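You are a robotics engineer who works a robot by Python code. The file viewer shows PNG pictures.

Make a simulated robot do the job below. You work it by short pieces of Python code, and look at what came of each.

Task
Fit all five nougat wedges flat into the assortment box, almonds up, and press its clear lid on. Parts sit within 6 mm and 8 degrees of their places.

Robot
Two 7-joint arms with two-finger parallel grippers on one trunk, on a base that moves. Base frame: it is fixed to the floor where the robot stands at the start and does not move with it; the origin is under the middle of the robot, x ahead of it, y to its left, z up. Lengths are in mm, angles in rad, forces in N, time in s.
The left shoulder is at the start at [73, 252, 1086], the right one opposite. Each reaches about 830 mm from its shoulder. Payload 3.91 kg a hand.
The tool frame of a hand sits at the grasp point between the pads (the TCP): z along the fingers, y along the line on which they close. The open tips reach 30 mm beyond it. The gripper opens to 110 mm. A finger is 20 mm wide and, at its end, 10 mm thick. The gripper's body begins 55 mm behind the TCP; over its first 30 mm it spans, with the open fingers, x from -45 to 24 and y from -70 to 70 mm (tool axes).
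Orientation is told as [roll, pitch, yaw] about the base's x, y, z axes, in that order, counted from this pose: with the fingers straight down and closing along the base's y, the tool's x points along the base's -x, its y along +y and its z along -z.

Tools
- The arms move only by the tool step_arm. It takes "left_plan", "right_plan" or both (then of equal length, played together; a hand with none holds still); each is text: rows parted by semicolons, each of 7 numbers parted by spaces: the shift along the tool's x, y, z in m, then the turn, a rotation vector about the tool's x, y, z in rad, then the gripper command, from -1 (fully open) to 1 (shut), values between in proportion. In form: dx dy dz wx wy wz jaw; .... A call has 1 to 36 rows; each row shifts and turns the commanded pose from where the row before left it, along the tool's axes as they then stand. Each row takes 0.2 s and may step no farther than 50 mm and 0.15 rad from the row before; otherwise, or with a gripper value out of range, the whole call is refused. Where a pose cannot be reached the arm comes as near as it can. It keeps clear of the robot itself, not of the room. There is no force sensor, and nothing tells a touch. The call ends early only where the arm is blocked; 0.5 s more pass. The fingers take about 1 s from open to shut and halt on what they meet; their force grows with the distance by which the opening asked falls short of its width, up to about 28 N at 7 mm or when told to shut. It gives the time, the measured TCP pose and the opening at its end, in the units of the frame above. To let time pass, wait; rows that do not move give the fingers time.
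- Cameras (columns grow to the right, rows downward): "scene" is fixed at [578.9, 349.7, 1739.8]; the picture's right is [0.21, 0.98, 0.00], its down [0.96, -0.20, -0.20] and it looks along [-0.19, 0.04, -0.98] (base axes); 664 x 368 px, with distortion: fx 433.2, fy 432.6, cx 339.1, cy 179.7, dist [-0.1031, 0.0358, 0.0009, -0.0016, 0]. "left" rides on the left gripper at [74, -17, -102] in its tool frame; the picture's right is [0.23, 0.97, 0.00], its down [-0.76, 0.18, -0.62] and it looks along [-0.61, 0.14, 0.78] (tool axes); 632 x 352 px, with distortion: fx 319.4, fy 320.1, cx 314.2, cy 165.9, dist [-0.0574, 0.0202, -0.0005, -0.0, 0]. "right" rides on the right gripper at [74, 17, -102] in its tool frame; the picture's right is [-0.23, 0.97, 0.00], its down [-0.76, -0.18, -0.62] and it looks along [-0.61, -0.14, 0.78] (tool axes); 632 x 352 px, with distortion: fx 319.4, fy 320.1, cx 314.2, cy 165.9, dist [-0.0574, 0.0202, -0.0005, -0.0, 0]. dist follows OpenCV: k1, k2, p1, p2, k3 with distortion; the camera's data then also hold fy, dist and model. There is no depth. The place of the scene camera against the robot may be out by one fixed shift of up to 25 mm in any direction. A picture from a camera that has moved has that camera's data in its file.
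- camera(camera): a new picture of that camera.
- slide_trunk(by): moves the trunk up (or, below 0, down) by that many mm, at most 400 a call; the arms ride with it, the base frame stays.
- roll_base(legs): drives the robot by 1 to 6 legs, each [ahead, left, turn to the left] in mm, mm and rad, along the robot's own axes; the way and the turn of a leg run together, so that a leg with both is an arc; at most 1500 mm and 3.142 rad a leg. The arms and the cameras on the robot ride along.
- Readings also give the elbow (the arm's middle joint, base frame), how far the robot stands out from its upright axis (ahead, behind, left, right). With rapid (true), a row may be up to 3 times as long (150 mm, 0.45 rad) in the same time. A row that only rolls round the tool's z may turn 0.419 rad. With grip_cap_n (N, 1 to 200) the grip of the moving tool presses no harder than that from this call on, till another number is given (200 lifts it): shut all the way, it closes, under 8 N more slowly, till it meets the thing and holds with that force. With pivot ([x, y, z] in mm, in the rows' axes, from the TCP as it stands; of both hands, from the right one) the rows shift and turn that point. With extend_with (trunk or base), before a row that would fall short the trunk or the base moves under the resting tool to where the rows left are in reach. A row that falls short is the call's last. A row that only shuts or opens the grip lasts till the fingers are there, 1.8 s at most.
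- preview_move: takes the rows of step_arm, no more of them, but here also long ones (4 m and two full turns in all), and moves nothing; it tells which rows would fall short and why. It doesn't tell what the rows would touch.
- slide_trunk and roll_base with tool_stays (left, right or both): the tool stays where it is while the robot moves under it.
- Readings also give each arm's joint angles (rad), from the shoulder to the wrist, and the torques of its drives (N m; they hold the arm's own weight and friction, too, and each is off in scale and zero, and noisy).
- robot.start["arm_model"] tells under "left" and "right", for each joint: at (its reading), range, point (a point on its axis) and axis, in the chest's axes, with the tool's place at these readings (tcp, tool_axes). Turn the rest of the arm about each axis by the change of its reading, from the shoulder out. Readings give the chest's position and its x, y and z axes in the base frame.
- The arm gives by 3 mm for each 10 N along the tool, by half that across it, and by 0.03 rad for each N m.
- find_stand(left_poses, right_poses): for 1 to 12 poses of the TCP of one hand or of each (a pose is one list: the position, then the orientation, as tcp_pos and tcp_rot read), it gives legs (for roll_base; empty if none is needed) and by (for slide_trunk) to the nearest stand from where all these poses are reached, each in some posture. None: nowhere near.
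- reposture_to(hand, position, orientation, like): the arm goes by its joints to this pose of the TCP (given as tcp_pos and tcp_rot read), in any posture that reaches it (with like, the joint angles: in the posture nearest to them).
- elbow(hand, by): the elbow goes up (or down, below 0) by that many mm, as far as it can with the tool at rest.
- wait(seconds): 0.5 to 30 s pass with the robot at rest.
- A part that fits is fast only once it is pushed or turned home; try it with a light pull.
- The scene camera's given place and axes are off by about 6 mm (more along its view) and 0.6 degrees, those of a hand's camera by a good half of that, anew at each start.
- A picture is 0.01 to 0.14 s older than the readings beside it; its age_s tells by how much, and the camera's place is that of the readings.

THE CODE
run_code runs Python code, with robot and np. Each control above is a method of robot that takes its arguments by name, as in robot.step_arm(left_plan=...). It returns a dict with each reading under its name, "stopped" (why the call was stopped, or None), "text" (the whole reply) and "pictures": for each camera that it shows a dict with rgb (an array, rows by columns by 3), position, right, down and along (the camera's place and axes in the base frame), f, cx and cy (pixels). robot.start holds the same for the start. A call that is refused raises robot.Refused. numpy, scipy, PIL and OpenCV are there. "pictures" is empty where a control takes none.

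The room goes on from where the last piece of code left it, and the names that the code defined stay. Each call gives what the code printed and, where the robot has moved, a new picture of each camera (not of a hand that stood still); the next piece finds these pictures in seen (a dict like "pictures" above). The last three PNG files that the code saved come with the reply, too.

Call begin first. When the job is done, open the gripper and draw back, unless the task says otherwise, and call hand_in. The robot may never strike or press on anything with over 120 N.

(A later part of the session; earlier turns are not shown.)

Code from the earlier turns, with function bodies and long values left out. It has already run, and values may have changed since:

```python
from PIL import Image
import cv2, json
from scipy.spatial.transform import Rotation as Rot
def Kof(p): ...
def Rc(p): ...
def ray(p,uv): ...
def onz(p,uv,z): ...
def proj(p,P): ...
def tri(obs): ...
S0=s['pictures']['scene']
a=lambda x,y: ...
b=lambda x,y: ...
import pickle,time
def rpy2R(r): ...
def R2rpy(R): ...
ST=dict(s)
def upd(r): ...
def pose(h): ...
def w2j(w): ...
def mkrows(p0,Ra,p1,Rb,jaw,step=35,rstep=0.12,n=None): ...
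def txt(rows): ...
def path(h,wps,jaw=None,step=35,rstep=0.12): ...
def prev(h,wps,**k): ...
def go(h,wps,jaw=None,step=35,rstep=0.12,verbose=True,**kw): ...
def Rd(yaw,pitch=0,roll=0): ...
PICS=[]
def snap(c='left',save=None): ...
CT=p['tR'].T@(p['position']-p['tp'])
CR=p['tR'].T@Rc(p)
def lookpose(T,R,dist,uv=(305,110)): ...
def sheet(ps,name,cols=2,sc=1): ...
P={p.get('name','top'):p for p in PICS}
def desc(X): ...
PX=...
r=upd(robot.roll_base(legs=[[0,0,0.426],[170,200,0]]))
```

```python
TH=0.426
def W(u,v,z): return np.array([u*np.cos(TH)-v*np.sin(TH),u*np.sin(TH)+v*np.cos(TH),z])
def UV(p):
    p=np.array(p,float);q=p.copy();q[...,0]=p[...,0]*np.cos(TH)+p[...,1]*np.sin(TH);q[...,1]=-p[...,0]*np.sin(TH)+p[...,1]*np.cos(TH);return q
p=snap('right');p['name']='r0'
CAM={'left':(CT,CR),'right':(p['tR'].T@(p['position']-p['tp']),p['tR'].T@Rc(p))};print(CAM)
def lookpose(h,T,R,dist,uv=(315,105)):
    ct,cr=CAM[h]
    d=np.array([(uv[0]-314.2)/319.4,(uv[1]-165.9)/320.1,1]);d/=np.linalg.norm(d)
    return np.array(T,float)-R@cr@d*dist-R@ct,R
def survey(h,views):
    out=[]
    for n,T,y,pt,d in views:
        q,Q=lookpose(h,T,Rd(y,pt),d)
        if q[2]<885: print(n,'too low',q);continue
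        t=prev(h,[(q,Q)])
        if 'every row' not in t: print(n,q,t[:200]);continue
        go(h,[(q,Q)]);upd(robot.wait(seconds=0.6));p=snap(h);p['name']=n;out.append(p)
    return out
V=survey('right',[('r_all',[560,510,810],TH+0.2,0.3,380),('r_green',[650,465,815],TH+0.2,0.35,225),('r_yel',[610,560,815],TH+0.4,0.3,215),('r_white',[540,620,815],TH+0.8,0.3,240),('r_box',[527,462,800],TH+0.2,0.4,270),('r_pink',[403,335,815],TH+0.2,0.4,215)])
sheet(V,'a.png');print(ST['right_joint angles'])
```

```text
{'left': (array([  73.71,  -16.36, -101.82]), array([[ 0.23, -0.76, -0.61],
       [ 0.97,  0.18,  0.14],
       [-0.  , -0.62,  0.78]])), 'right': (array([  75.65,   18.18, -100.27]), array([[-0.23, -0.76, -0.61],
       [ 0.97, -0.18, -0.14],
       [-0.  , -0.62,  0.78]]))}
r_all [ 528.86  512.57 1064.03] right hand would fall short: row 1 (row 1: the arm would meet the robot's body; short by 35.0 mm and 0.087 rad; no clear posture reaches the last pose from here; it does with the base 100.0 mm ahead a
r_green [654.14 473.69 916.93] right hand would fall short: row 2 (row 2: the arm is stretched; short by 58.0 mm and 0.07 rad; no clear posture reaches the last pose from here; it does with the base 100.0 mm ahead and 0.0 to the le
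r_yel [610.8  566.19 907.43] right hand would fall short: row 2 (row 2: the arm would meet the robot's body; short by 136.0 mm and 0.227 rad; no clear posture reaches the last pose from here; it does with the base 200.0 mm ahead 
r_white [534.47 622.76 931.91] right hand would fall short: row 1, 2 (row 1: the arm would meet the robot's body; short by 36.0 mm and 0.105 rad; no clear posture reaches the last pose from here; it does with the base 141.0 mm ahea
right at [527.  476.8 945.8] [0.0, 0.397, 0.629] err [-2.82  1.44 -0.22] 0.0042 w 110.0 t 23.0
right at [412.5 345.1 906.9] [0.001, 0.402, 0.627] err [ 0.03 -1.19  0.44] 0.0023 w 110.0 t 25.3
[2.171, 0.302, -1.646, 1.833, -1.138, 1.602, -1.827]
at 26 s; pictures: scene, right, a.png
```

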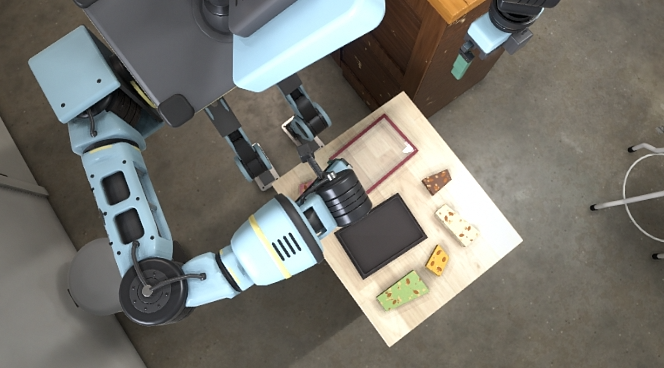

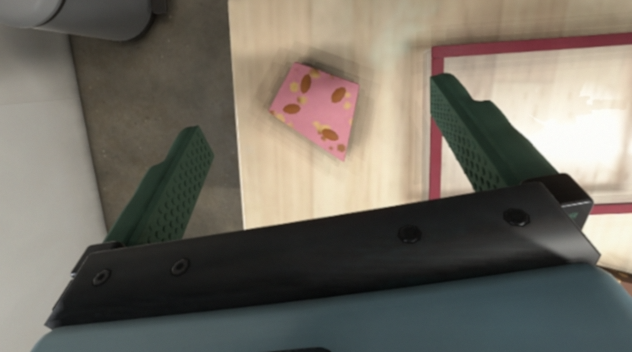

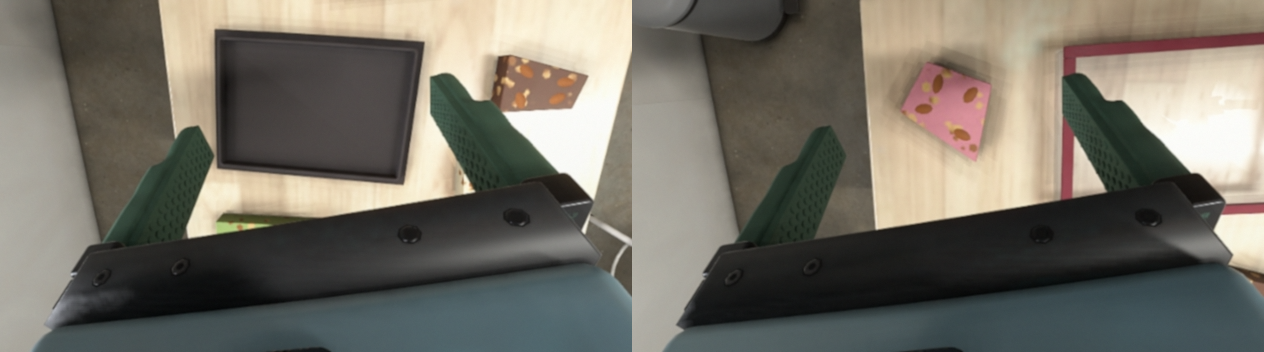

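```python
r=robot.camera(camera='right');print(r['text'])
V=survey('right',[('r_lid',[355,480,810],TH+1.2,0.0,290),('r_box2',[527,462,800],TH+1.4,-0.2,280),('r_green2',[650,465,815],TH+0.9,0.0,240),('r_green3',[650,465,815],TH+0.2,0.0,240),('r_yel',[610,560,815],TH+0.4,-0.1,240),('r_white',[540,620,815],TH+0.8,-0.15,270)])
sheet(V,'a.png');print(ST['right_joint angles'])
```

```text
taken
right at [348.3 422.5 966.9] [-0.002, 0.0, 1.626] err [ 1.36 -0.29  0.79] 0.002 w 110.0 t 28.1
r_box2 [537.42 381.7  933.98] right hand would fall short: row 1 (row 1: joint 7 at its end (1 is at the shoulder); short by 52.0 mm and 0.07 rad; another posture of the arm reaches the last pose; with extend_with the robot looks 
r_green2 [635.84 433.64 926.91] right hand would fall short: row 2 (row 2: joint 7 at its end (1 is at the shoulder); short by 30.0 mm and 0.035 rad; another posture of the arm reaches the last pose; with extend_with the robot looks
right at [615.9 450.  926.5] [0.003, 0.002, 0.626] err [-3.06 -0.14 -0.41] 0.0036 w 110.0 t 30.9
right at [576.6 533.8 922.5] [0.0, -0.092, 0.829] err [ 1.52  2.62 -0.47] 0.0085 w 110.0 t 32.6
right at [509.2 555.7 946.2] [-0.004, -0.152, 1.224] err [ 0.72 -3.69  1.43] 0.0051 w 110.0 t 34.4
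[2.194, -0.126, -1.56, 1.122, -1.56, 1.475, -2.691]
at 35 s; pictures: scene, right, a.png
```

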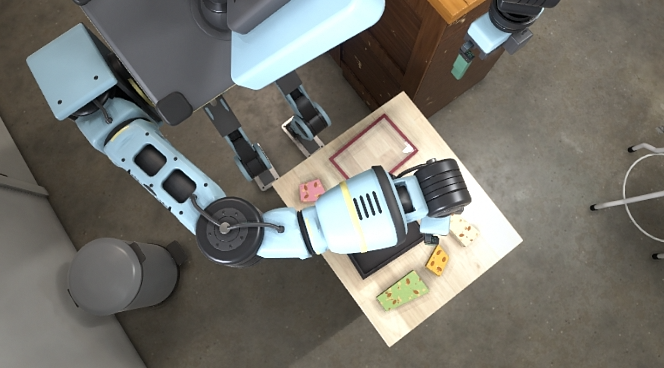

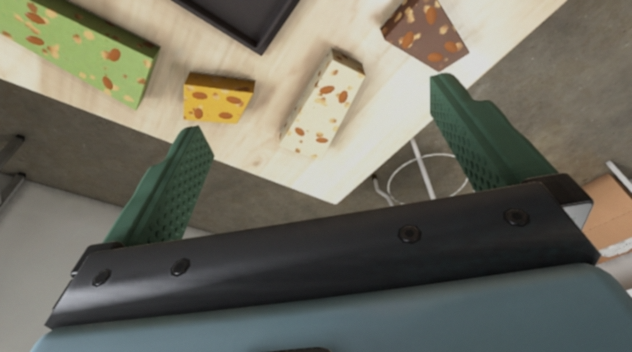

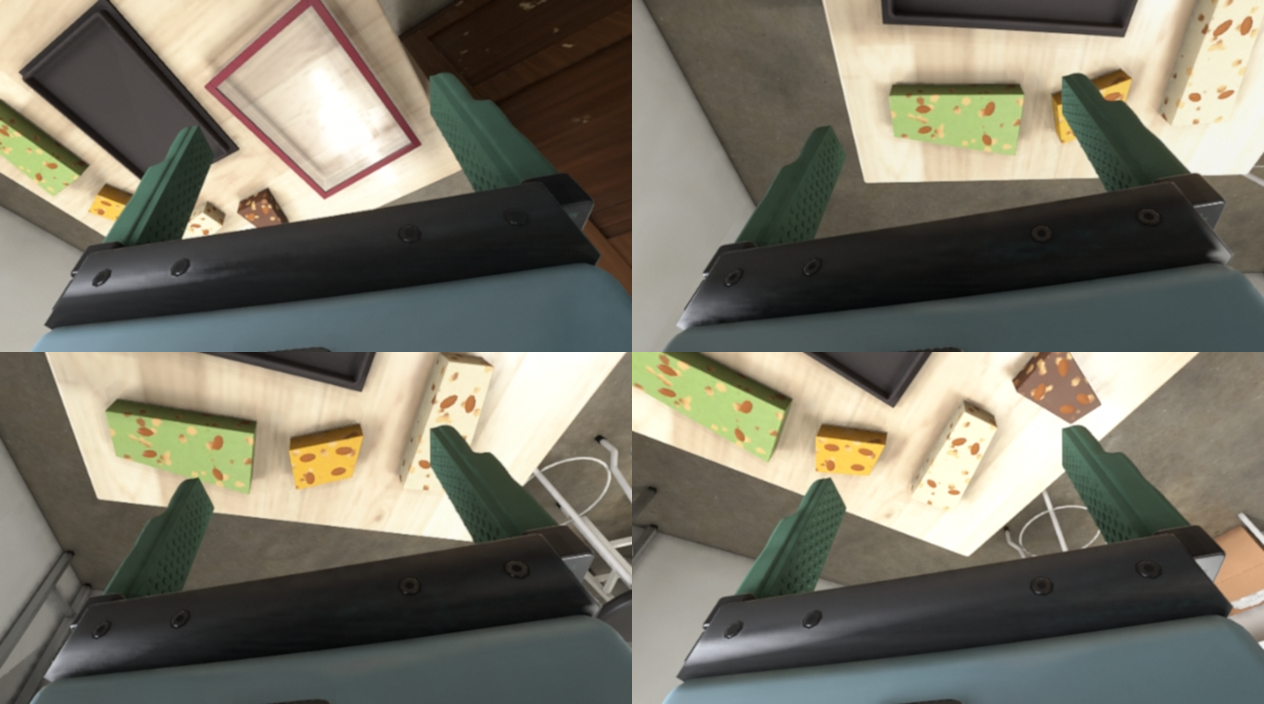

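```python
h='right'
wps=[(W(560,150,960),Rd(TH+0.9,-0.2)),(W(540,110,890),Rd(TH+1.0,-0.5))]
print(prev(h,wps))
go(h,wps);upd(robot.wait(seconds=0.6));p=snap(h,'a.png');p['name']='r_side'
wps=[(W(600,120,890),Rd(TH+0.6,-0.4))]
print(prev(h,wps))
go(h,wps);upd(robot.wait(seconds=0.6));p=snap(h,'b.png');p['name']='r_side2'
```

```text
every row is in reach
right at [448.9 325.2 887.4] [-0.003, -0.508, 1.43] err [ 2.62  1.89 -2.6 ] 0.0088 w 110.0 t 37.2
every row is in reach
right at [496.  356.6 890.6] [0.001, -0.396, 1.024] err [-0.79 -0.61  0.6 ] 0.0044 w 110.0 t 39.0
at 40 s; pictures: scene, right, a.png, b.png
```

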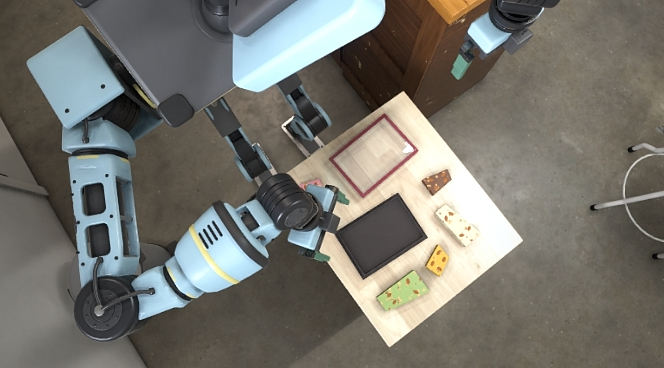

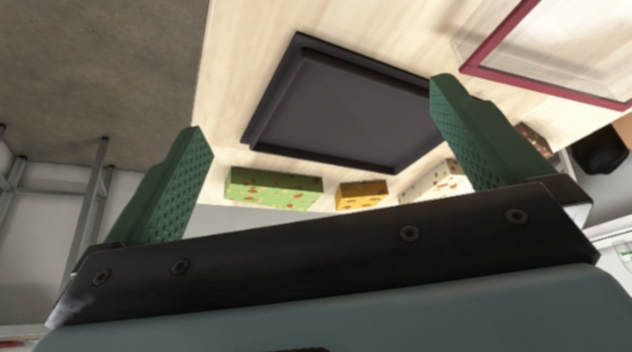

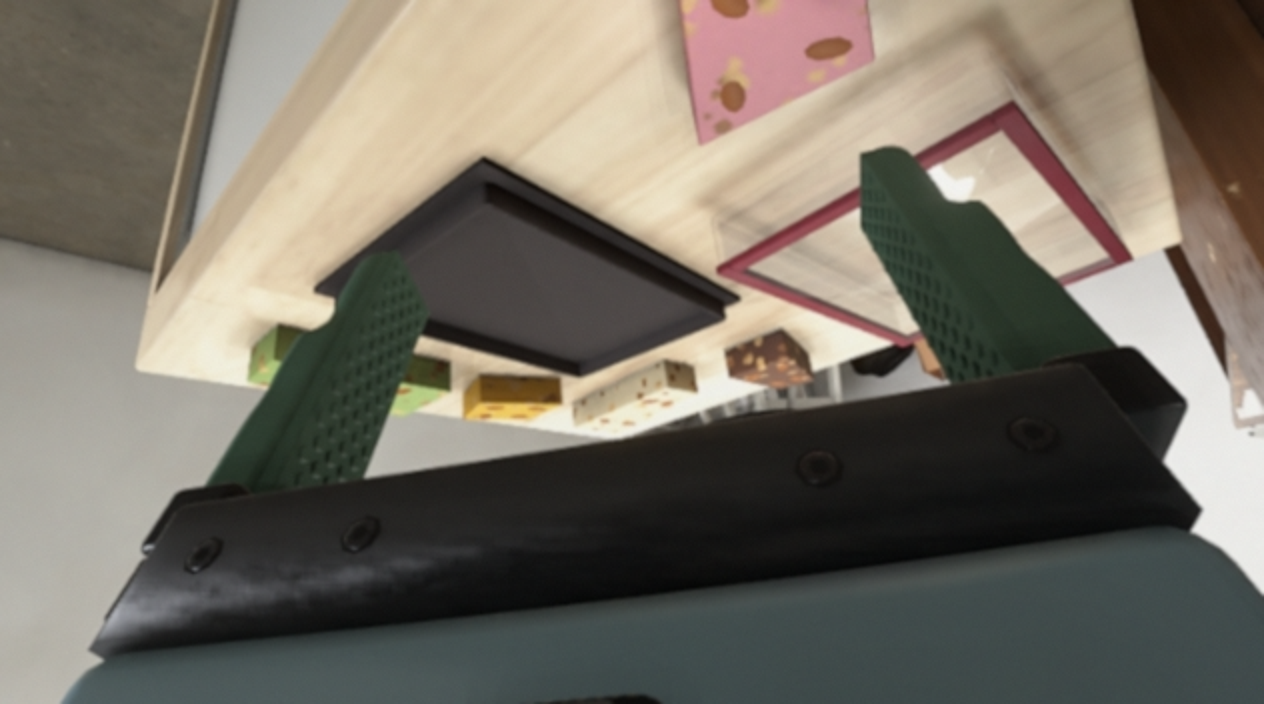

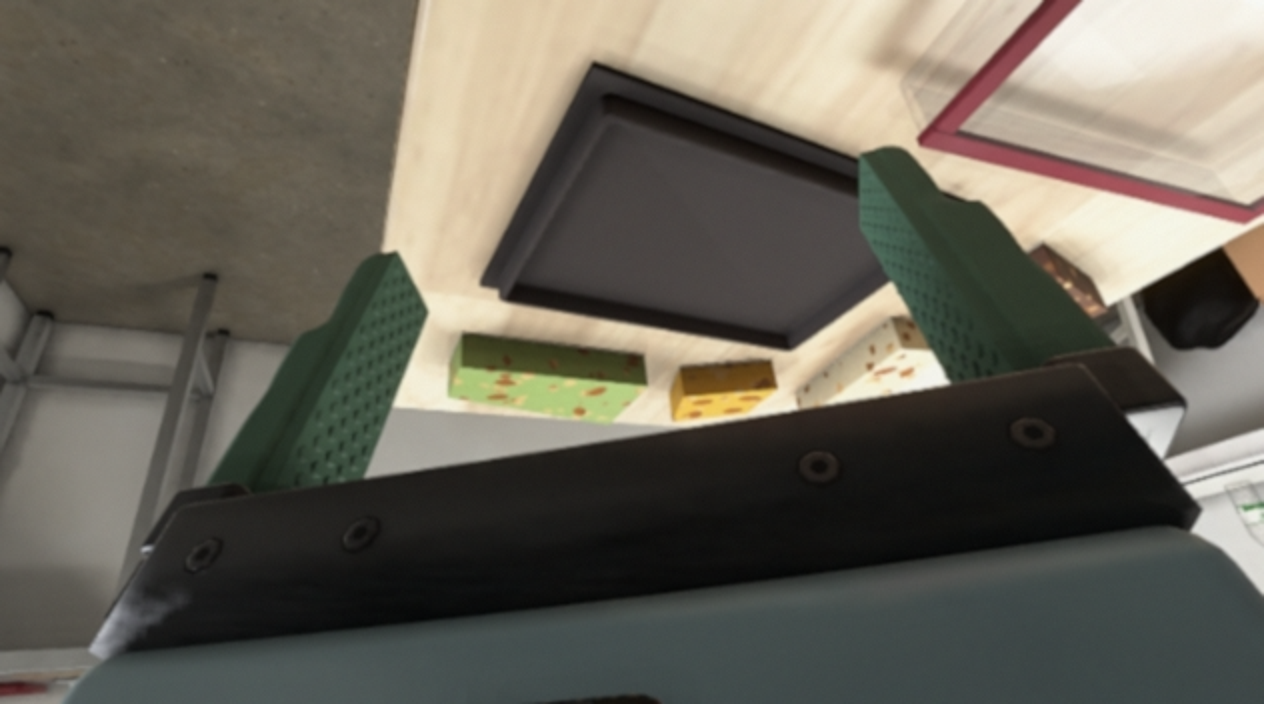

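```python
wps=[(W(580,60,960),Rd(TH+0.3,-0.1)),(W(520,-80,1000),Rd(TH,0))]
print(prev('right',wps));go('right',wps)
V=survey('left',[('l_brown',[437,612,815],TH-0.2,0.3,220),('l_white',[540,625,815],TH-0.2,0.3,240),('l_yel',[610,565,815],TH-0.2,0.3,215),('l_green',[650,472,815],TH-0.3,0.2,230),('l_box',[527,462,800],TH-0.9,0.2,280),('l_lid',[355,482,815],TH-1.2,0.1,300)])
sheet(V,'a.png');print(ST['left_joint angles'])
```

```text
every row is in reach
right at [ 504.5  141.4 1000. ] [0.003, 0.003, 0.426] err [-2.08 -0.63  0.  ] 0.0042 w 110.0 t 41.8
left at [439.2 607.6 910.9] [0.001, 0.298, 0.225] err [-2.14  2.67 -0.43] 0.0026 w 110.0 t 43.9
l_white [541.5  615.01 930.91] left hand would fall short: row 1 (row 1: joint 2 at its end (1 is at the shoulder); short by 86.0 mm and 0.0 rad; another posture of the arm reaches the last pose; with extend_with the robot looks fo
l_yel [615.05 558.65 906.44] left hand would fall short: row 1 (row 1: joint 2 at its end (1 is at the shoulder); short by 167.0 mm and 0.0 rad; the last pose is in reach with the trunk moved by -100.0 mm; with extend_with the ro
l_green [641.54 461.89 920.69] left hand would fall short: row 1, 2 (row 1: joint 2 at its end (1 is at the shoulder); short by 109.0 mm and 0.07 rad; no clear posture reaches the last pose from here; it does with the base 100.0 mm
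l_box [499.86 459.65 953.54] left hand would fall short: row 1, 2 (row 1: joint 2 at its end (1 is at the shoulder); short by 62.0 mm and 0.244 rad; another posture of the arm reaches the last pose; with extend_with the robot loo
left at [313.9 501.  985.1] [-0.004, 0.094, -0.776] err [ 3.12 -0.9   1.12] 0.0074 w 110.0 t 46.7
[-0.546, 2.456, 1.381, 2.311, 1.974, -1.506, 0.361]
at 47 s; pictures: scene, right, left, a.png
```

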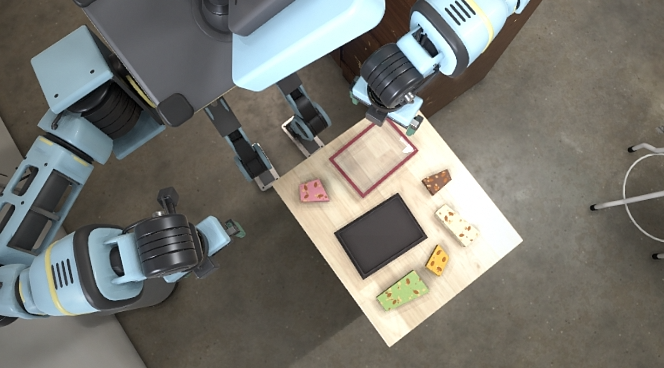

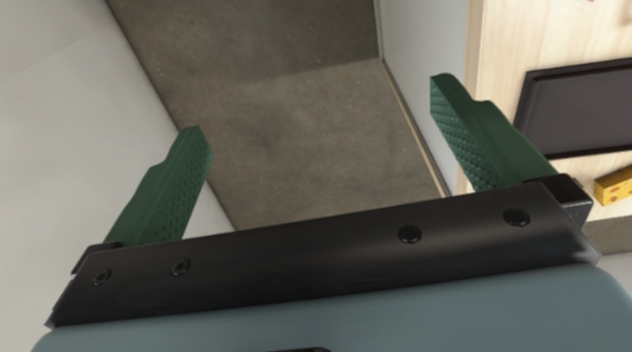

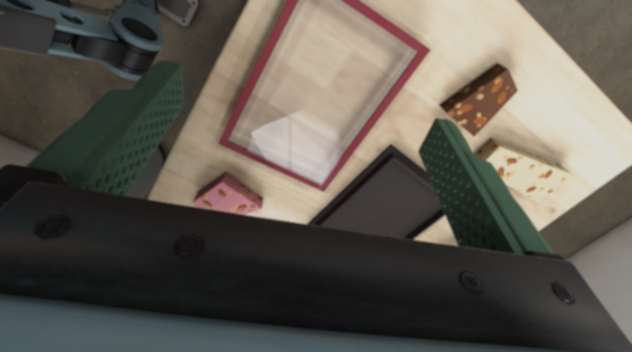

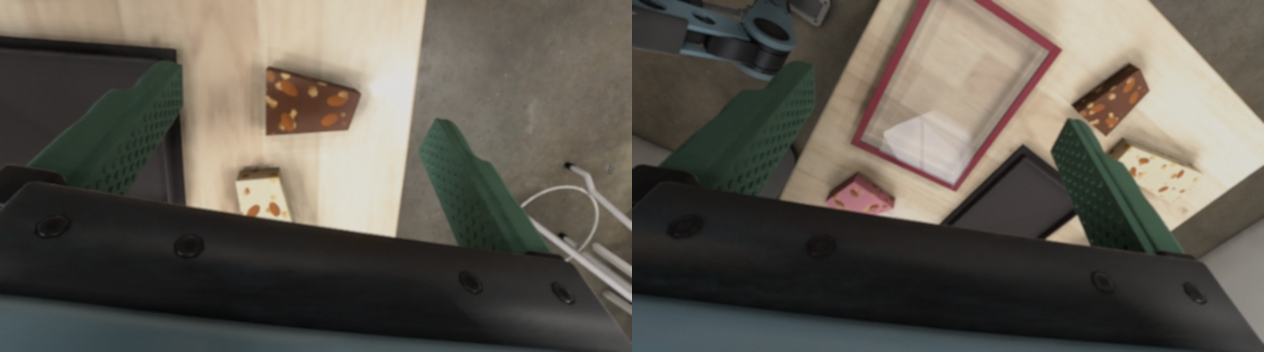

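```python
P={p.get('name','top'):p for p in PICS};print(list(P))
for i,(u,v) in enumerate(zip([(311,50),(279,112),(372,171),(391,78)],[(296,63),(269,110),(344,161),(360,85)])):
    o=[(P['pink'],u),(P['r_pink'],v)]
    if i==2:o.append((P['r_side'],(350,72)))
    if i==3:o.append((P['r_side'],(437,30)))
    print('pink',*tri(o))
print('brC',*tri([(P['brown'],(389,150)),(P['l_brown'],(348,129)),(P['r_white'],(441,70)),(P['r_box'],(572,107))]))
print('brD',*tri([(P['brown'],(411,111)),(P['l_brown'],(360,93)),(P['r_white'],(469,52)),(P['r_box'],(589,75))]))
print('lid1',*tri([(P['lid'],(185,44)),(P['l_lid'],(220,143)),(P['r_pink'],(431,46)),(P['r_side'],(506,50))]))
print('lid2',*tri([(P['lid'],(427,24)),(P['r_lid'],(420,144)),(P['r_side'],(566,129))]))
print('lid3',*tri([(P['lid'],(421,176)),(P['l_lid'],(430,49)),(P['r_lid'],(325,198))]))
print('lid4',*tri([(P['lid'],(216,196)),(P['l_lid'],(324,191)),(P['r_lid'],(205,87)),(P['r_side'],(358,135)),(P['r_side2'],(459,72))]))
print('box1',*tri([(P['box'],(195,8)),(P['r_box'],(215,29)),(P['r_side'],(242,78)),(P['r_side2'],(297,31))]))
print('box2',*tri([(P['box'],(446,26)),(P['r_box'],(424,42)),(P['r_side'],(370,148)),(P['r_lid'],(238,148))]))
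print('tab',*tri([(P['r_green3'],(232,182)),(P['r_yel'],(97,146)),(P['r_side'],(68,184)),(P['r0'],(272,184))]))
print('tab2',*tri([(P['r_white'],(336,204)),(P['l_lid'],(635,150))]))
```

```text
['top', 'brown', 'lid', 'pink', 'box', 'r0', 'r_box', 'r_pink', 'r_lid', 'r_green3', 'r_yel', 'r_white', 'r_side', 'r_side2', 'l_brown', 'l_lid']
pink [384.77 309.31 816.82] [6.7, 5.6]
pink [421.82 304.87 812.82] [3.5, 2.9]
pink [432.52 366.99 820.72] [4.2, 0.7, 4.2]
pink [382.38 354.04 821.98] [8.6, 1.6, 7.8]
brC [442.67 644.37 811.02] [4.7, 3.2, 4.4, 2.3]
brD [417.71 640.22 812.2 ] [7.6, 4.9, 8.1, 2.9]
lid1 [343.33 382.52 822.82] [6.8, 4.6, 3.4, 13.0]
lid2 [266.15 532.01 822.95] [11.5, 3.3, 6.5]
lid3 [366.05 591.72 814.75] [1.6, 2.0, 2.3]
lid4 [445.24 438.69 824.19] [4.3, 3.0, 3.7, 2.5, 5.1]
box1 [502.13 360.59 805.48] [8.7, 6.5, 1.3, 2.1]
box2 [445.04 518.04 804.47] [11.4, 4.5, 4.1, 0.6]
tab [763.24 427.63 798.64] [1.1, 1.9, 0.5, 0.5]
tab2 [609.62 768.15 793.03] [3.5, 4.9]
at 47 s; pictures: none, as the robot has not moved
```

```python
for n,p in P.items(): print(n,p['tR'].T@(p['position']-p['tp']),np.round(Rot.from_matrix(CAM[p['cam']][1].T@p['tR'].T@Rc(p)).as_rotvec()*1000,1),p['age_s'])
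print('lid1',*tri([(P['l_lid'],(220,143)),(P['r_pink'],(431,46)),(P['r_side'],(506,50))]))
print('box1',*tri([(P['r_box'],(215,29)),(P['r_side'],(242,78)),(P['r_side2'],(297,31))]))
print('box2',*tri([(P['r_box'],(424,42)),(P['r_side'],(370,148)),(P['r_lid'],(238,148))]))
print('brD',*tri([(P['l_brown'],(360,93)),(P['r_white'],(469,52)),(P['r_box'],(589,75))]))
print('pinkC',*tri([(P['r_pink'],(344,161)),(P['r_side'],(350,72))]))
print('pinkD',*tri([(P['r_pink'],(360,85)),(P['r_side'],(437,30))]))
```

```text
top [  73.71  -16.36 -101.82] [0. 0. 0.] 0.101
brown [  74.66  -19.24 -101.52] [ 1.9 -1.4  2.6] 0.099
lid [  73.09  -17.07 -101.84] [ 1.3 -3.  -1.1] 0.093
pink [  73.47  -16.43 -103.58] [ 1.7 -4.1 -1.6] 0.104
box [  74.42  -16.87 -103.59] [-1.7 -0.6 -3.5] 0.082
r0 [  75.65   18.18 -100.27] [-0. -0.  0.] 0.093
r_box [  74.31   16.11 -102.25] [ 3.3 -3.3 -4.3] 0.1
r_pink [  72.93   16.08 -102.72] [ 2.2 -4.3 -2.4] 0.111
r_lid [  73.96   16.43 -100.62] [ 1.4 -3.3 -3.1] 0.104
r_green3 [  71.98   16.41 -100.57] [ 4.4 -1.7 -1.3] 0.097
r_yel [  74.78   15.76 -101.1 ] [-0.2 -1.4 -3.6] 0.093
r_white [ 73.54  16.77 -98.97] [ 0.7 -3.7 -2.5] 0.088
r_side [  73.66   16.75 -100.53] [-0.9 -3.3 -2.5] 0.081
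r_side2 [  72.93   17.28 -101.03] [-0.7 -3.1 -1.1] 0.11
l_brown [  73.55  -17.42 -102.08] [ 2.4 -4.  -1.4] 0.089
l_lid [  75.32  -17.28 -102.62] [-0.3 -2.2  0.6] 0.082
lid1 [344.14 383.92 822.17] [5.6, 2.1, 10.3]
box1 [504.56 363.56 801.81] [0.1, 0.5, 0.6]
box2 [447.75 519.88 800.85] [0.5, 0.9, 0.7]
brD [419.2  639.87 812.2 ] [6.5, 6.2, 0.5]
pinkC [433.75 366.64 820.78] [1.7, 2.1]
pinkD [384.58 354.71 821.19] [2.1, 2.8]
at 47 s; pictures: none, as the robot has not moved
```

```python
from scipy.optimize import least_squares
S0=dict(S0);S0['cam']='scene';S0['name']='S0';P['S0']=S0
NOM={'left':np.array([74,-17,-102.]),'right':np.array([74,17,-102.])}
NOMR={}
for h in ('left','right'):
    NOMR[h]=Rot.from_matrix([p['tR'].T@Rc(p) for p in PICS if p['cam']==h]).mean().as_matrix()
PRE={'top','brown','lid','pink','box'}
def campose(p,cal,dv=None,mix=0.5):
    o=np.array(p['position'],float);R=Rc(p);c=p['cam']
    if c!='scene' and 'tp' in p:
        o2=p['tp']+p['tR']@NOM[c];R2=p['tR']@NOMR[c]
        o=o+mix*(o2-o);R=R@Rot.from_rotvec(mix*Rot.from_matrix(R.T@R2).as_rotvec()).as_matrix()
    m=cal[c]+(0 if dv is None else dv)
    o=o+R@m[:3];R=R@Rot.from_rotvec(m[3:]/1000).as_matrix()
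    if p.get('name') in PRE:
        m=cal['pre'];Z=Rot.from_rotvec([0,0,m[2]/1000]).as_matrix();c0=np.array([500,450,0])
        o=Z@(o-c0)+c0+[m[0],m[1],0];R=Z@R
    return o,R
def projOR(p,o,R,X):
    q=(np.asarray(X,float).reshape(-1,3)-o)@R
    x=q[:,0]/q[:,2]; y=q[:,1]/q[:,2]; r2=x*x+y*y
    k1,k2,p1,p2,k3=p['dist'];s=1+k1*r2+k2*r2*r2
    return np.c_[(x*s+2*p1*x*y+p2*(r2+2*x*x))*p['f']+p['cx'],(y*s+p1*(r2+2*y*y)+2*p2*x*y)*p['fy']+p['cy']]
def fixed(p,cal,dv=None):
    o,R=campose(p,cal,dv);q=dict(p);q.update(position=o,right=R[:,0],down=R[:,1],along=R[:,2]);return q
OBS=[]
def ob(v,k,pts):
    for i,u in enumerate(pts):
        if u is not None: OBS.append((v,k,i,np.array(u,float)))
for k in ('green','white','yel','brown','pink'): ob('S0',k,PX[k])
ob('S0','lid',[a(276,317),a(413,472),a(634,282),a(499,135)]);ob('S0','box',PX['box']);ob('S0','tab',[a(47,415),a(520,1070),a(1053,642),a(573,43)])
ob('pink','pink',[(311,50),(279,112),(372,171),(391,78)]);ob('r_pink','pink',[(296,63),(269,110),(344,161),(360,85)]);ob('r_side','pink',[None,None,(350,72),(437,30)])
ob('brown','brown',[(309,63),(294,141),(389,150),(411,111)]);ob('l_brown','brown',[None,(269,134),(348,129),(360,93)]);ob('r_white','brown',[None,None,(441,70),(469,52)]);ob('r_box','brown',[(509,55),(503,111),(572,107),(589,75)]);ob('top','brown',[(428,65),(424,110),(477,105),(486,80)])
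ob('lid','lid',[(185,44),(216,196),(421,176),(427,24)]);ob('l_lid','lid',[(220,143),(324,191),(430,49),None]);ob('r_lid','lid',[None,(205,87),(325,198),(420,144)]);ob('r_side','lid',[(506,50),(358,135),None,(566,129)]);ob('r_side2','lid',[None,(459,72)]);ob('r_pink','lid',[(431,46)])
ob('box','box',[(195,8),None,None,(446,26)]);ob('r_box','box',[(215,29),None,None,(424,42)]);ob('r_side','box',[(242,78),(157,145),None,(370,148)]);ob('r_side2','box',[(297,31),(240,142)]);ob('r_lid','box',[None,(20,75),None,(238,148)]);ob('top','box',[(179,45),(184,173),(353,176),(362,56)])
ob('r_green3','green',[(257,95),(263,134),(385,155),(391,93)]);ob('r_yel','green',[(105,58),(115,103),(250,141),(256,82)]);ob('r_white','green',[None,None,(136,109),(153,58)]);ob('r0','green',[(277,142),(280,158),(341,159),(336,132)])
ob('r_yel','yel',[(363,83),(290,99),(295,137),(353,124)]);ob('r_white','yel',[(253,92),(184,85),(184,119),(239,123)])
ob('r_yel','white',[(450,9),(405,138),None,(493,15)]);ob('r_white','white',[(334,59),(280,146),(316,155),(365,75)])
ob('r_green3','tab',[None,(232,182)]);ob('r_yel','tab',[None,(97,146)]);ob('r_side','tab',[None,(68,184)]);ob('r0','tab',[None,(272,184)]);ob('r_white','tab',[None,None,(336,204)])
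keys=['green','white','yel','brown','pink','lid','box','tab']
zi={'lid':1,'box':2,'tab':3}
def unpack(x):
    cal={'scene':x[0:6],'left':x[6:12],'right':x[12:18],'pre':x[18:21]};z=x[21:25]
    G={k:np.c_[x[25+8*i:33+8*i].reshape(4,2),np.full(4,z[zi.get(k,0)])] for i,k in enumerate(keys)}
    return cal,G
x0=np.r_[np.zeros(21),820,824,801,798]
for k in keys: x0=np.r_[x0,onz(S0,[o[3] for o in OBS if o[0]=='S0' and o[1]==k],800)[:,:2].ravel()]
sig=np.array([15,15,15,10,10,10]+[3,3,3,7,7,7]*2+[8,8,10])
def res(x):
    cal,G=unpack(x);cp={v:campose(P[v],cal) for v in set(o[0] for o in OBS)}
    return np.r_[np.concatenate([projOR(P[v],*cp[v],G[k][i])[0]-u for v,k,i,u in OBS]),x[:21]/sig]
f=least_squares(res,x0,loss='soft_l1');cal,G=unpack(f.x);print(cal,f.x[21:25],np.sqrt(np.mean(f.fun**2)))
for o,e in zip(OBS,f.fun[:2*len(OBS)].reshape(-1,2)):
    if np.linalg.norm(e)>2.5: print(o,e)
for k in keys: print(k,desc(G[k]))
```

```text
{'scene': array([  7.97,  -6.19, -14.94,   1.83,   3.05,   2.09]), 'left': array([ 2.41,  2.64,  8.79, -6.44,  0.31,  2.21]), 'right': array([-0.4 ,  1.61, -4.95, -0.8 ,  4.81,  0.96]), 'pre': array([ 0.63, -1.2 , -0.09])} [819.69 825.95 802.33 799.55] 0.8284459484572259
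('S0', 'white', 2, array([479.25, 231.75])) [-2.88  1.9 ]
('box', 'box', 3, array([446.,  26.])) [-0.17  2.62]
('r_yel', 'green', 3, array([256.,  82.])) [-3.85 -1.64]
green c [658.08 477.35] len [ 33.8 101.3  54.5  97.7] ang [ 90.5 101.2  77.   91.2] area 4340
white c [543.08 627.65] len [99.9 36.2 94.6 28.7] ang [88.7 82.3 93.4 95.6] area 3143
yel c [611.84 570.09] len [54.  35.3 47.1 35.7] ang [ 70.7  98.   80.5 110.8] area 1729
brown c [441.05 615.5 ] len [41.4 53.4 24.4 61.7] ang [ 76.7  86.  110.1  87.2] area 1854
pink c [406.53 336.01] len [35.8 62.3 52.4 44.8] ang [101.9  93.7  65.8  98.5] area 2272
lid c [355.81 485.86] len [114.5 165.1 113.7 166.1] ang [89.4 90.3 90.2 90.1] area 18897
box c [531.08 463.62] len [120.6 169.  118.3 169.4] ang [89.3 89.9 90.3 90.5] area 20205
tab c [488.24 511.07] len [437.7 378.5 439.3 377.7] ang [90.4 89.8 90.  89.7] area 165780
at 47 s; pictures: none, as the robot has not moved
```

```python
for h,n in (('left','l_brown'),('right','r_green3')):
    p=P[n];print(h,NOMR[h].round(4).tolist())
    X=np.array([[10,-55,30],[-10,-55,30],[10,55,30],[-10,55,30.]])
    print(projOR(p,NOM[h],NOMR[h],X))
    m=cal[h];print(projOR(p,NOM[h]+NOMR[h]@m[:3],NOMR[h]@Rot.from_rotvec(m[3:]/1000).as_matrix(),X))
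def crop(p,x0,y0,w,h,sc=6,gam=1):
    im=p['rgb'][y0:y0+h,x0:x0+w]
    if gam!=1: im=(255*(im/255.)**gam).astype(np.uint8)
    return np.array(Image.fromarray(im).resize((w*sc,h*sc),Image.BICUBIC))
im=np.vstack([np.hstack([crop(P['l_lid'],130,40,100,100),crop(P['pink'],390,100,100,100)]),np.hstack([crop(P['r_box'],150,100,100,100),crop(P['r_box'],400,50,100,100)])])
Image.fromarray(im).save('a.png')
```

```text
left [[0.2269, -0.762, -0.6065], [0.9739, 0.1777, 0.1411], [0.0003, -0.6227, 0.7825]]
[[195.34  72.93]
 [195.07 112.74]
 [429.97 122.86]
 [412.95 155.45]]
[[181.01  58.35]
 [182.03 101.73]
 [431.56 112.06]
 [413.49 147.18]]
right [[-0.227, -0.7615, -0.6071], [0.9739, -0.1771, -0.1421], [0.0007, -0.6235, 0.7818]]
[[198.74 122.49]
 [215.74 155.08]
 [433.44  72.6 ]
 [433.68 112.45]]
[[201.38 120.36]
 [217.66 152.18]
 [428.44  71.99]
 [428.94 110.54]]
at 47 s; pictures: a.png
```

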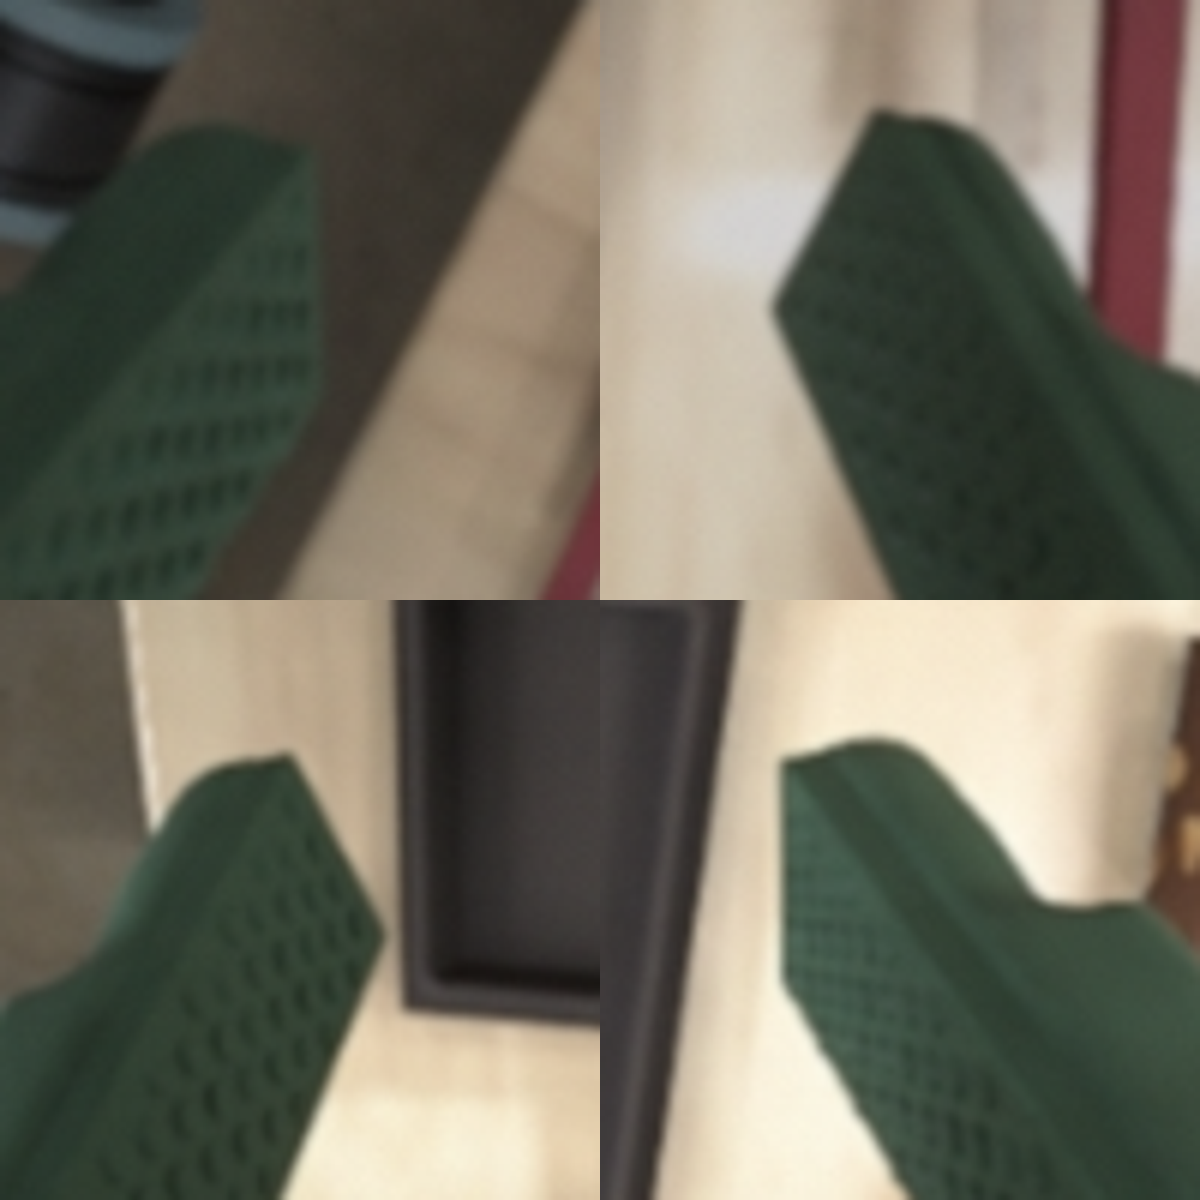

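```python
from scipy.ndimage import map_coordinates, gaussian_filter
FT={'left':np.array([[182.5,63.7],[183.2,105.8],[435.8,117.5],[418,151.2]]),'right':np.array([[198.2,124.8],[214,155.7],[429.7,76.3],[429.7,112.5]])}
GM={}
for h,poly in (('left',[(0,168),(28,162),(95,100),(130,85),(155,58),(186,60),(187,108),(132,195),(455,243),(414,151),(434,114),(452,118),(476,156),(495,162),(552,250),(575,256),(632,345),(632,352),(0,352)]),('right',[(40,325),(70,270),(85,243),(100,238),(145,165),(160,158),(180,124),(200,121),(218,156),(186,236),(472,187),(426,114),(426,73),(452,69),(474,96),(493,98),(560,172),(574,172),(596,200),(592,235),(604,262),(632,290),(632,352),(30,352)])):
    m=np.zeros((352,632),np.uint8);cv2.fillPoly(m,[np.array(poly,np.int32)],1);GM[h]=cv2.dilate(m,np.ones((7,7),np.uint8))>0
def rect(c,hu,hv,z=None):
    x,y,t=c;e=np.array([[np.cos(t),np.sin(t)],[-np.sin(t),np.cos(t)]])
    X=np.array([[-hu,-hv],[hu,-hv],[hu,hv],[-hu,hv]])@e+[x,y]
    return X if z is None else np.c_[X,np.full(4,z)]
def rectfit(X):
    X=np.array(X)[:,:2];e1=(X[1]-X[0]+X[2]-X[3])/2;e2=(X[3]-X[0]+X[2]-X[1])/2
    t=(np.arctan2(e1[1],e1[0])*np.linalg.norm(e1)+np.arctan2(-e2[0],e2[1])*np.linalg.norm(e2))/(np.linalg.norm(e1)+np.linalg.norm(e2))
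    return np.r_[X.mean(0),t,np.linalg.norm(e1)/2,np.linalg.norm(e2)/2]
def prism_edges(X,z0,z1,o,bottom=True):
    "returns list of (i0,lev0,i1,lev1) of visible edges"
    n=len(X);vis=[]
    for i in range(n):
        e=X[(i+1)%n]-X[i];vis.append(np.array([e[1],-e[0]])@(o[:2]-X[i])>0)
    E=[(i,1,(i+1)%n,1) for i in range(n)]
    E+=[(i,0,(i+1)%n,0) for i in range(n) if vis[i]]
    E+=[(i,0,i,1) for i in range(n) if vis[i]!=vis[i-1]]
    return E,vis
def occluded(o,Q,prisms,eps=0.4):
    out=np.zeros(len(Q),bool)
    for X,z0,z1 in prisms:
        t0=np.zeros(len(Q));t1=np.ones(len(Q));D=Q-o
        pl=[(np.array([0,0,1.]),z1),(np.array([0,0,-1.]),-z0)]
        for i in range(len(X)):
            e=X[(i+1)%len(X)]-X[i];nn=np.array([e[1],-e[0],0]);nn/=np.linalg.norm(nn);pl.append((nn,nn[:2]@X[i]))
        for nn,d in pl:
            den=D@nn;num=d-eps-o@nn
            with np.errstate(all='ignore'): t=num/den
            t0=np.where(den<0,np.maximum(t0,t),t0);t1=np.where(den>0,np.minimum(t1,t),t1)
        out|=t0<t1
    return out
def smooth(p):
    if 'sm' not in p: p['sm']=np.stack([gaussian_filter(p['rgb'][...,c].astype(float),0.6) for c in range(3)],-1)
    return p['sm']
def search(p,uv,nn,R,thr=5):
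    im=smooth(p);ts=np.arange(-R-1,R+1.01,0.25);tt=np.c_[-nn[:,1],nn[:,0]]
    prof=0
    for k in(-1,0,1):
        q=uv[:,None]+ts[None,:,None]*nn[:,None]+k*tt[:,None]
        prof=prof+np.stack([map_coordinates(im[...,c],[q[...,1],q[...,0]],order=1,mode='nearest') for c in range(3)],-1)/3
    g=np.linalg.norm(prof[:,4:]-prof[:,:-4],axis=-1);t2=ts[2:-2]
    g=gaussian_filter(g,(0,1.2));j=g.argmax(1);ok=(j>0)&(j<g.shape[1]-1);j=np.clip(j,1,g.shape[1]-2);i=np.arange(len(j))
    den=g[i,j-1]-2*g[i,j]+g[i,j+1];off=t2[j]+0.25*0.5*(g[i,j-1]-g[i,j+1])/np.where(den==0,-1,den)
    return uv+off[:,None]*nn,ok&(g[i,j]>thr),g[i,j]
PCS=['green','white','yel','brown','pink']
def geom(g):
    "dict name->(X,z0,z1)"
    zt,zp,zl,zf,zw=g[:5];D={k:(g[5+8*i:13+8*i].reshape(4,2),zt,zp) for i,k in enumerate(PCS)}
    l=g[45:50];b=g[50:55];t=g[55:60]
    D['lid']=(rect(l[:3],*l[3:]),zl-g[60],zl);D['box']=(rect(b[:3],*b[3:]),zt,zf);D['tab']=(rect(t[:3],*t[3:]),zt-20,zt)
    D['wall']=(rect(b[:3],b[3]-g[61],b[4]-g[61]),zf,zw)
    return D
def verts(D): return np.concatenate([np.c_[X,np.full(4,z)] for X,z0,z1 in D.values() for z in (z0,z1)])
def collect(p,o,R,D,rad,use=None,sep=3.0):
    Vx=verts(D);S=[];allp=[]
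    for m,(k,(X,z0,z1)) in enumerate(D.items()):
        E,vis=prism_edges(X,z0,z1,o)
        for i,l,j,l2 in E:
            inner=(l==1 and l2==1 and vis[i])
            if k=='tab' and (inner or l==0): continue
            A,B=8*m+4*l+i,8*m+4*l2+j
            if min(((Vx[[A,B]]-o)@R)[:,2])<40: continue
            n=int(np.clip(np.linalg.norm(np.diff(projOR(p,o,R,Vx[[A,B]]),axis=0))/4,2,40))
            t=(np.arange(n)+.5)/n;Q=Vx[A]+t[:,None]*(Vx[B]-Vx[A]);q=(Q-o)@R
            uv=projOR(p,o,R,Q);d=projOR(p,o,R,Q+0.01*(Vx[B]-Vx[A]))-uv;d/=np.linalg.norm(d,axis=1)[:,None];nn=np.c_[-d[:,1],d[:,0]]
            H,Wd=p['rgb'].shape[:2]
            ok=(uv[:,0]>4)&(uv[:,0]<Wd-5)&(uv[:,1]>4)&(uv[:,1]<H-5)&(np.hypot(q[:,0],q[:,1])/q[:,2]<1.4)
            ui=np.clip(uv.round().astype(int),0,[Wd-1,H-1])
            msk=p.get('mask',GM.get(p['cam']))
            if msk is not None: ok&=~msk[ui[:,1],ui[:,0]]
            pr=[v for kk,v in D.items() if kk not in('lid',)]+([(D['lid'][0],D['lid'][2]-25,D['lid'][2])] if 'lid' in D and k!='lid' and use is None else [])
            ok&=~occluded(o,Q,pr)
            good=True
            if k in('lid','box','wall') and inner: good=False
            if k=='wall' and l==0: good=False
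            if use is not None and k not in use: good=False
            if k=='wall': # only where it shows against the table
                Qg=o+(Q-o)*((D['box'][2]-o[2])/(Q-o)[:,2])[:,None];b=rectfit(D['box'][0]);e=(Qg[:,:2]-b[:2])@np.array([[np.cos(b[2]),-np.sin(b[2])],[np.sin(b[2]),np.cos(b[2])]])
                ok&=(np.abs(e[:,0])>b[3])|(np.abs(e[:,1])>b[4])
            if ok.any():
                S.append((A,B,t[ok],uv[ok],nn[ok],good,k,inner))
    out=[]
    for m,(A,B,t,uv,nn,good,k,inner) in enumerate(S):
        if not good: continue
        ok=np.ones(len(t),bool)
        if k in PCS:
            oth=np.concatenate([x[3] for mm,x in enumerate(S) if mm!=m]+[np.full((1,2),1e4)])
            dm=np.linalg.norm(uv[:,None]-oth[None],axis=-1).min(1);ok&=dm>(sep+(1.5 if inner else 0))
        q,o2,gm=search(p,uv,nn,rad);ok&=o2
        for i in np.where(ok)[0]: out.append([A,B,t[i],*q[i],*nn[i],min(1,gm[i]/20)*(0.6 if inner else 1)])
    return np.array(out).reshape(-1,8)
def eres(p,o,R,Vx,C):
    A=Vx[C[:,0].astype(int)];B=Vx[C[:,1].astype(int)]
    return ((projOR(p,o,R,A+C[:,2:3]*(B-A))-C[:,3:5])*C[:,5:7]).sum(1)*C[:,7]
g0=np.r_[799,820,826,802,812,np.concatenate([G[k][:,:2].ravel() for k in PCS]),rectfit(G['lid']),rectfit(G['box']),rectfit(G['tab']),3,4]
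c0=f.x[:21].copy()
m=np.zeros((368,664),bool);m[:95,:385]=True;S0['mask']=m
VN=list(P);DV={n:np.zeros(6) for n in VN};ft=np.array([9.7,55,30])
def calof(c): return {'scene':c[0:6],'left':c[6:12],'right':c[12:18],'pre':c[18:21]}
csig=np.array([15,15,15,10,10,10]+[3,3,6,7,7,7]*2+[8,8,10])
def ba(g0,c0,ft,rad):
    D=geom(g0);C={n:collect(P[n],*campose(P[n],calof(c0),DV[n]),D,rad) for n in VN}
    ng=len(g0)
    def res(x):
        Vx=verts(geom(x[:ng]));c=x[ng:ng+21];cl=calof(c);fp=x[ng+21:ng+24];dv=x[ng+24:].reshape(-1,6)
        r=[eres(P[n],*campose(P[n],cl,dv[i]),Vx,C[n])/0.7 for i,n in enumerate(VN)]
        X=np.array([[1,-1,1],[-1,-1,1],[1,1,1],[-1,1,1.]])*fp
        for h,n in (('left','lid'),('right','r0')):
            m=cl[h];r.append((projOR(P[n],NOM[h]+NOMR[h]@m[:3],NOMR[h]@Rot.from_rotvec(m[3:]/1000).as_matrix(),X)-FT[h]).ravel()/0.5)
        r=np.concatenate(r);r=np.sign(r)*np.sqrt(np.log1p(r*r))
        return np.r_[r,c/csig,(fp-[10,55,30])/[.5,.3,.7],(dv/[.5,.5,.5,1.2,1.2,1.2]).ravel(),(x[:ng]-g0)/10]
    F=least_squares(res,np.r_[g0,c0,ft,np.concatenate([DV[n] for n in VN])],max_nfev=12,x_scale='jac')
    x=F.x
    for i,n in enumerate(VN): DV[n]=x[ng+24+6*i:ng+30+6*i]
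    print(len(F.fun),np.sqrt(np.mean(F.fun**2)))
    return x[:ng],x[ng:ng+21],x[ng+21:ng+24]
t0=time.time()
for rad in(4,2.5,2): g0,c0,ft=ba(g0,c0,ft,rad)
print(time.time()-t0);cal=calof(c0);print(cal,ft,g0[:5],g0[45:]);D=geom(g0)
for k in D: print(k,desc(D[k][0]))
print({n:DV[n].round(1).tolist() for n in VN})
```

```text
4854 0.5020608917851188
4812 0.37033357832538594
4810 0.3356526428535281
89.081782579422
{'scene': array([11.69, -3.2 , -9.  ,  5.86, -1.34,  1.53]), 'left': array([ 0.48,  0.55,  9.41, -7.05,  3.91,  3.27]), 'right': array([ 0.2 , -0.1 , -4.34, -0.85,  6.77, -0.  ]), 'pre': array([ 0.29,  0.11, -0.1 ])} [ 9.69 55.41 29.54] [800.35 819.5  826.06 803.5  813.43] [354.01 485.23   0.49  57.63  82.4  529.38 462.68   0.35  59.39  84.3  486.4  510.02   0.42 218.16 188.16   3.27   6.65]
green c [656.76 477.44] len [ 35.7 100.7  55.7  97.5] ang [ 90.7 100.8  77.7  90.8] area 4482
white c [541.85 626.55] len [98.1 39.1 98.9 29.8] ang [89.5 90.9 83.7 95.9] area 3382
yel c [609.71 569.1 ] len [53.6 36.2 45.3 36.3] ang [ 70.1  96.3  81.3 112.2] area 1724
brown c [439.88 614.06] len [42.1 53.9 25.1 61. ] ang [ 78.7  83.7 110.6  86.9] area 1892
pink c [405.13 335.56] len [37.1 62.1 52.9 44.4] ang [101.6  93.3  66.3  98.8] area 2313
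lid c [354.01 485.23] len [115.3 164.8 115.3 164.8] ang [90. 90. 90. 90.] area 18995
box c [529.38 462.68] len [118.8 168.6 118.8 168.6] ang [90. 90. 90. 90.] area 20026
tab c [486.4  510.02] len [436.3 376.3 436.3 376.3] ang [90. 90. 90. 90.] area 164195
wall c [529.38 462.68] len [105.5 155.3 105.5 155.3] ang [90. 90. 90. 90.] area 16379
{'top': [0.1, 0.3, -0.3, 0.1, 0.4, -0.2], 'brown': [-0.8, -0.6, 0.1, 0.7, -0.9, 0.4], 'lid': [0.2, 0.1, -0.4, 1.1, -0.7, -1.6], 'pink': [0.3, -0.4, 0.2, -0.3, 1.2, 1.1], 'box': [0.3, 0.7, 0.3, -1.2, 1.0, -0.0], 'r0': [-0.0, -0.0, 0.2, 0.1, -0.3, -0.3], 'r_box': [-0.8, -0.2, -0.3, 0.9, -0.9, -0.1], 'r_pink': [-0.0, 0.4, 0.3, -0.3, -0.7, 0.3], 'r_lid': [0.1, 0.1, -0.3, 0.0, 0.0, -1.3], 'r_green3': [0.4, 0.2, 0.4, -0.3, -0.0, 0.1], 'r_yel': [-0.6, -0.8, -0.2, 0.3, -1.1, 0.1], 'r_white': [0.4, 0.2, -0.2, 0.1, 1.0, 0.6], 'r_side': [0.3, 0.0, -0.6, 0.2, 1.9, -0.7], 'r_side2': [0.3, 0.1, 0.0, -1.0, 0.3, 1.2], 'l_brown': [0.3, 0.2, 0.1, -0.1, -0.3, 0.0], 'l_lid': [0.7, -0.3, 0.2, -0.5, 0.5, 0.4], 'S0': [0.0, -0.0, -0.0, 0.1, -0.0, 0.0]}
at 47 s; pictures: none, as the robot has not moved
```

```python
def overlay(p,D,box=None,sc=4,gam=1,dv=None,names=None,extra=None):
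    o,R=campose(p,cal,DV.get(p.get('name')) if dv is None else dv)
    x0,y0,w,h=box or (0,0,p['rgb'].shape[1],p['rgb'].shape[0])
    im=crop(p,x0,y0,w,h,sc,gam).copy()
    def line(A,B,col):
        Q=A+np.linspace(0,1,20)[:,None]*(B-A);q=(Q-o)@R
        Q=Q[(q[:,2]>20)&(np.hypot(q[:,0],q[:,1])<1.5*q[:,2])]
        if len(Q)<2:return
        uv=(projOR(p,o,R,Q)-[x0,y0]+.5)*sc-.5
        cv2.polylines(im,[(uv*16).round().astype(np.int32)],False,col,1,cv2.LINE_AA,4)
    for k,(X,z0,z1) in D.items():
        if names and k not in names: continue
        for i,l,j,l2 in prism_edges(X,z0,z1,o)[0]:
            line(np.r_[X[i],(z0,z1)[l]],np.r_[X[j],(z0,z1)[l2]],(0,255,255) if l else (0,80,255))
    for X in extra or []:
        for i in range(len(X)): line(X[i],X[(i+1)%len(X)],(255,60,0))
    return im
Image.fromarray(np.vstack([overlay(P['r_yel'],D,(80,0,440,160),3),overlay(P['r_white'],D,(60,0,440,170),3)])).save('a.png')
Image.fromarray(np.vstack([overlay(P['r_side'],D,(140,30,440,190),3,0.5),overlay(P['r_side2'],D,(190,0,440,190),3,0.5)])).save('b.png')
Image.fromarray(overlay(P['r_box'],D,(200,15,240,180),6,0.45)).save('c.png')
```

```text
at 47 s; pictures: a.png, b.png, c.png
```

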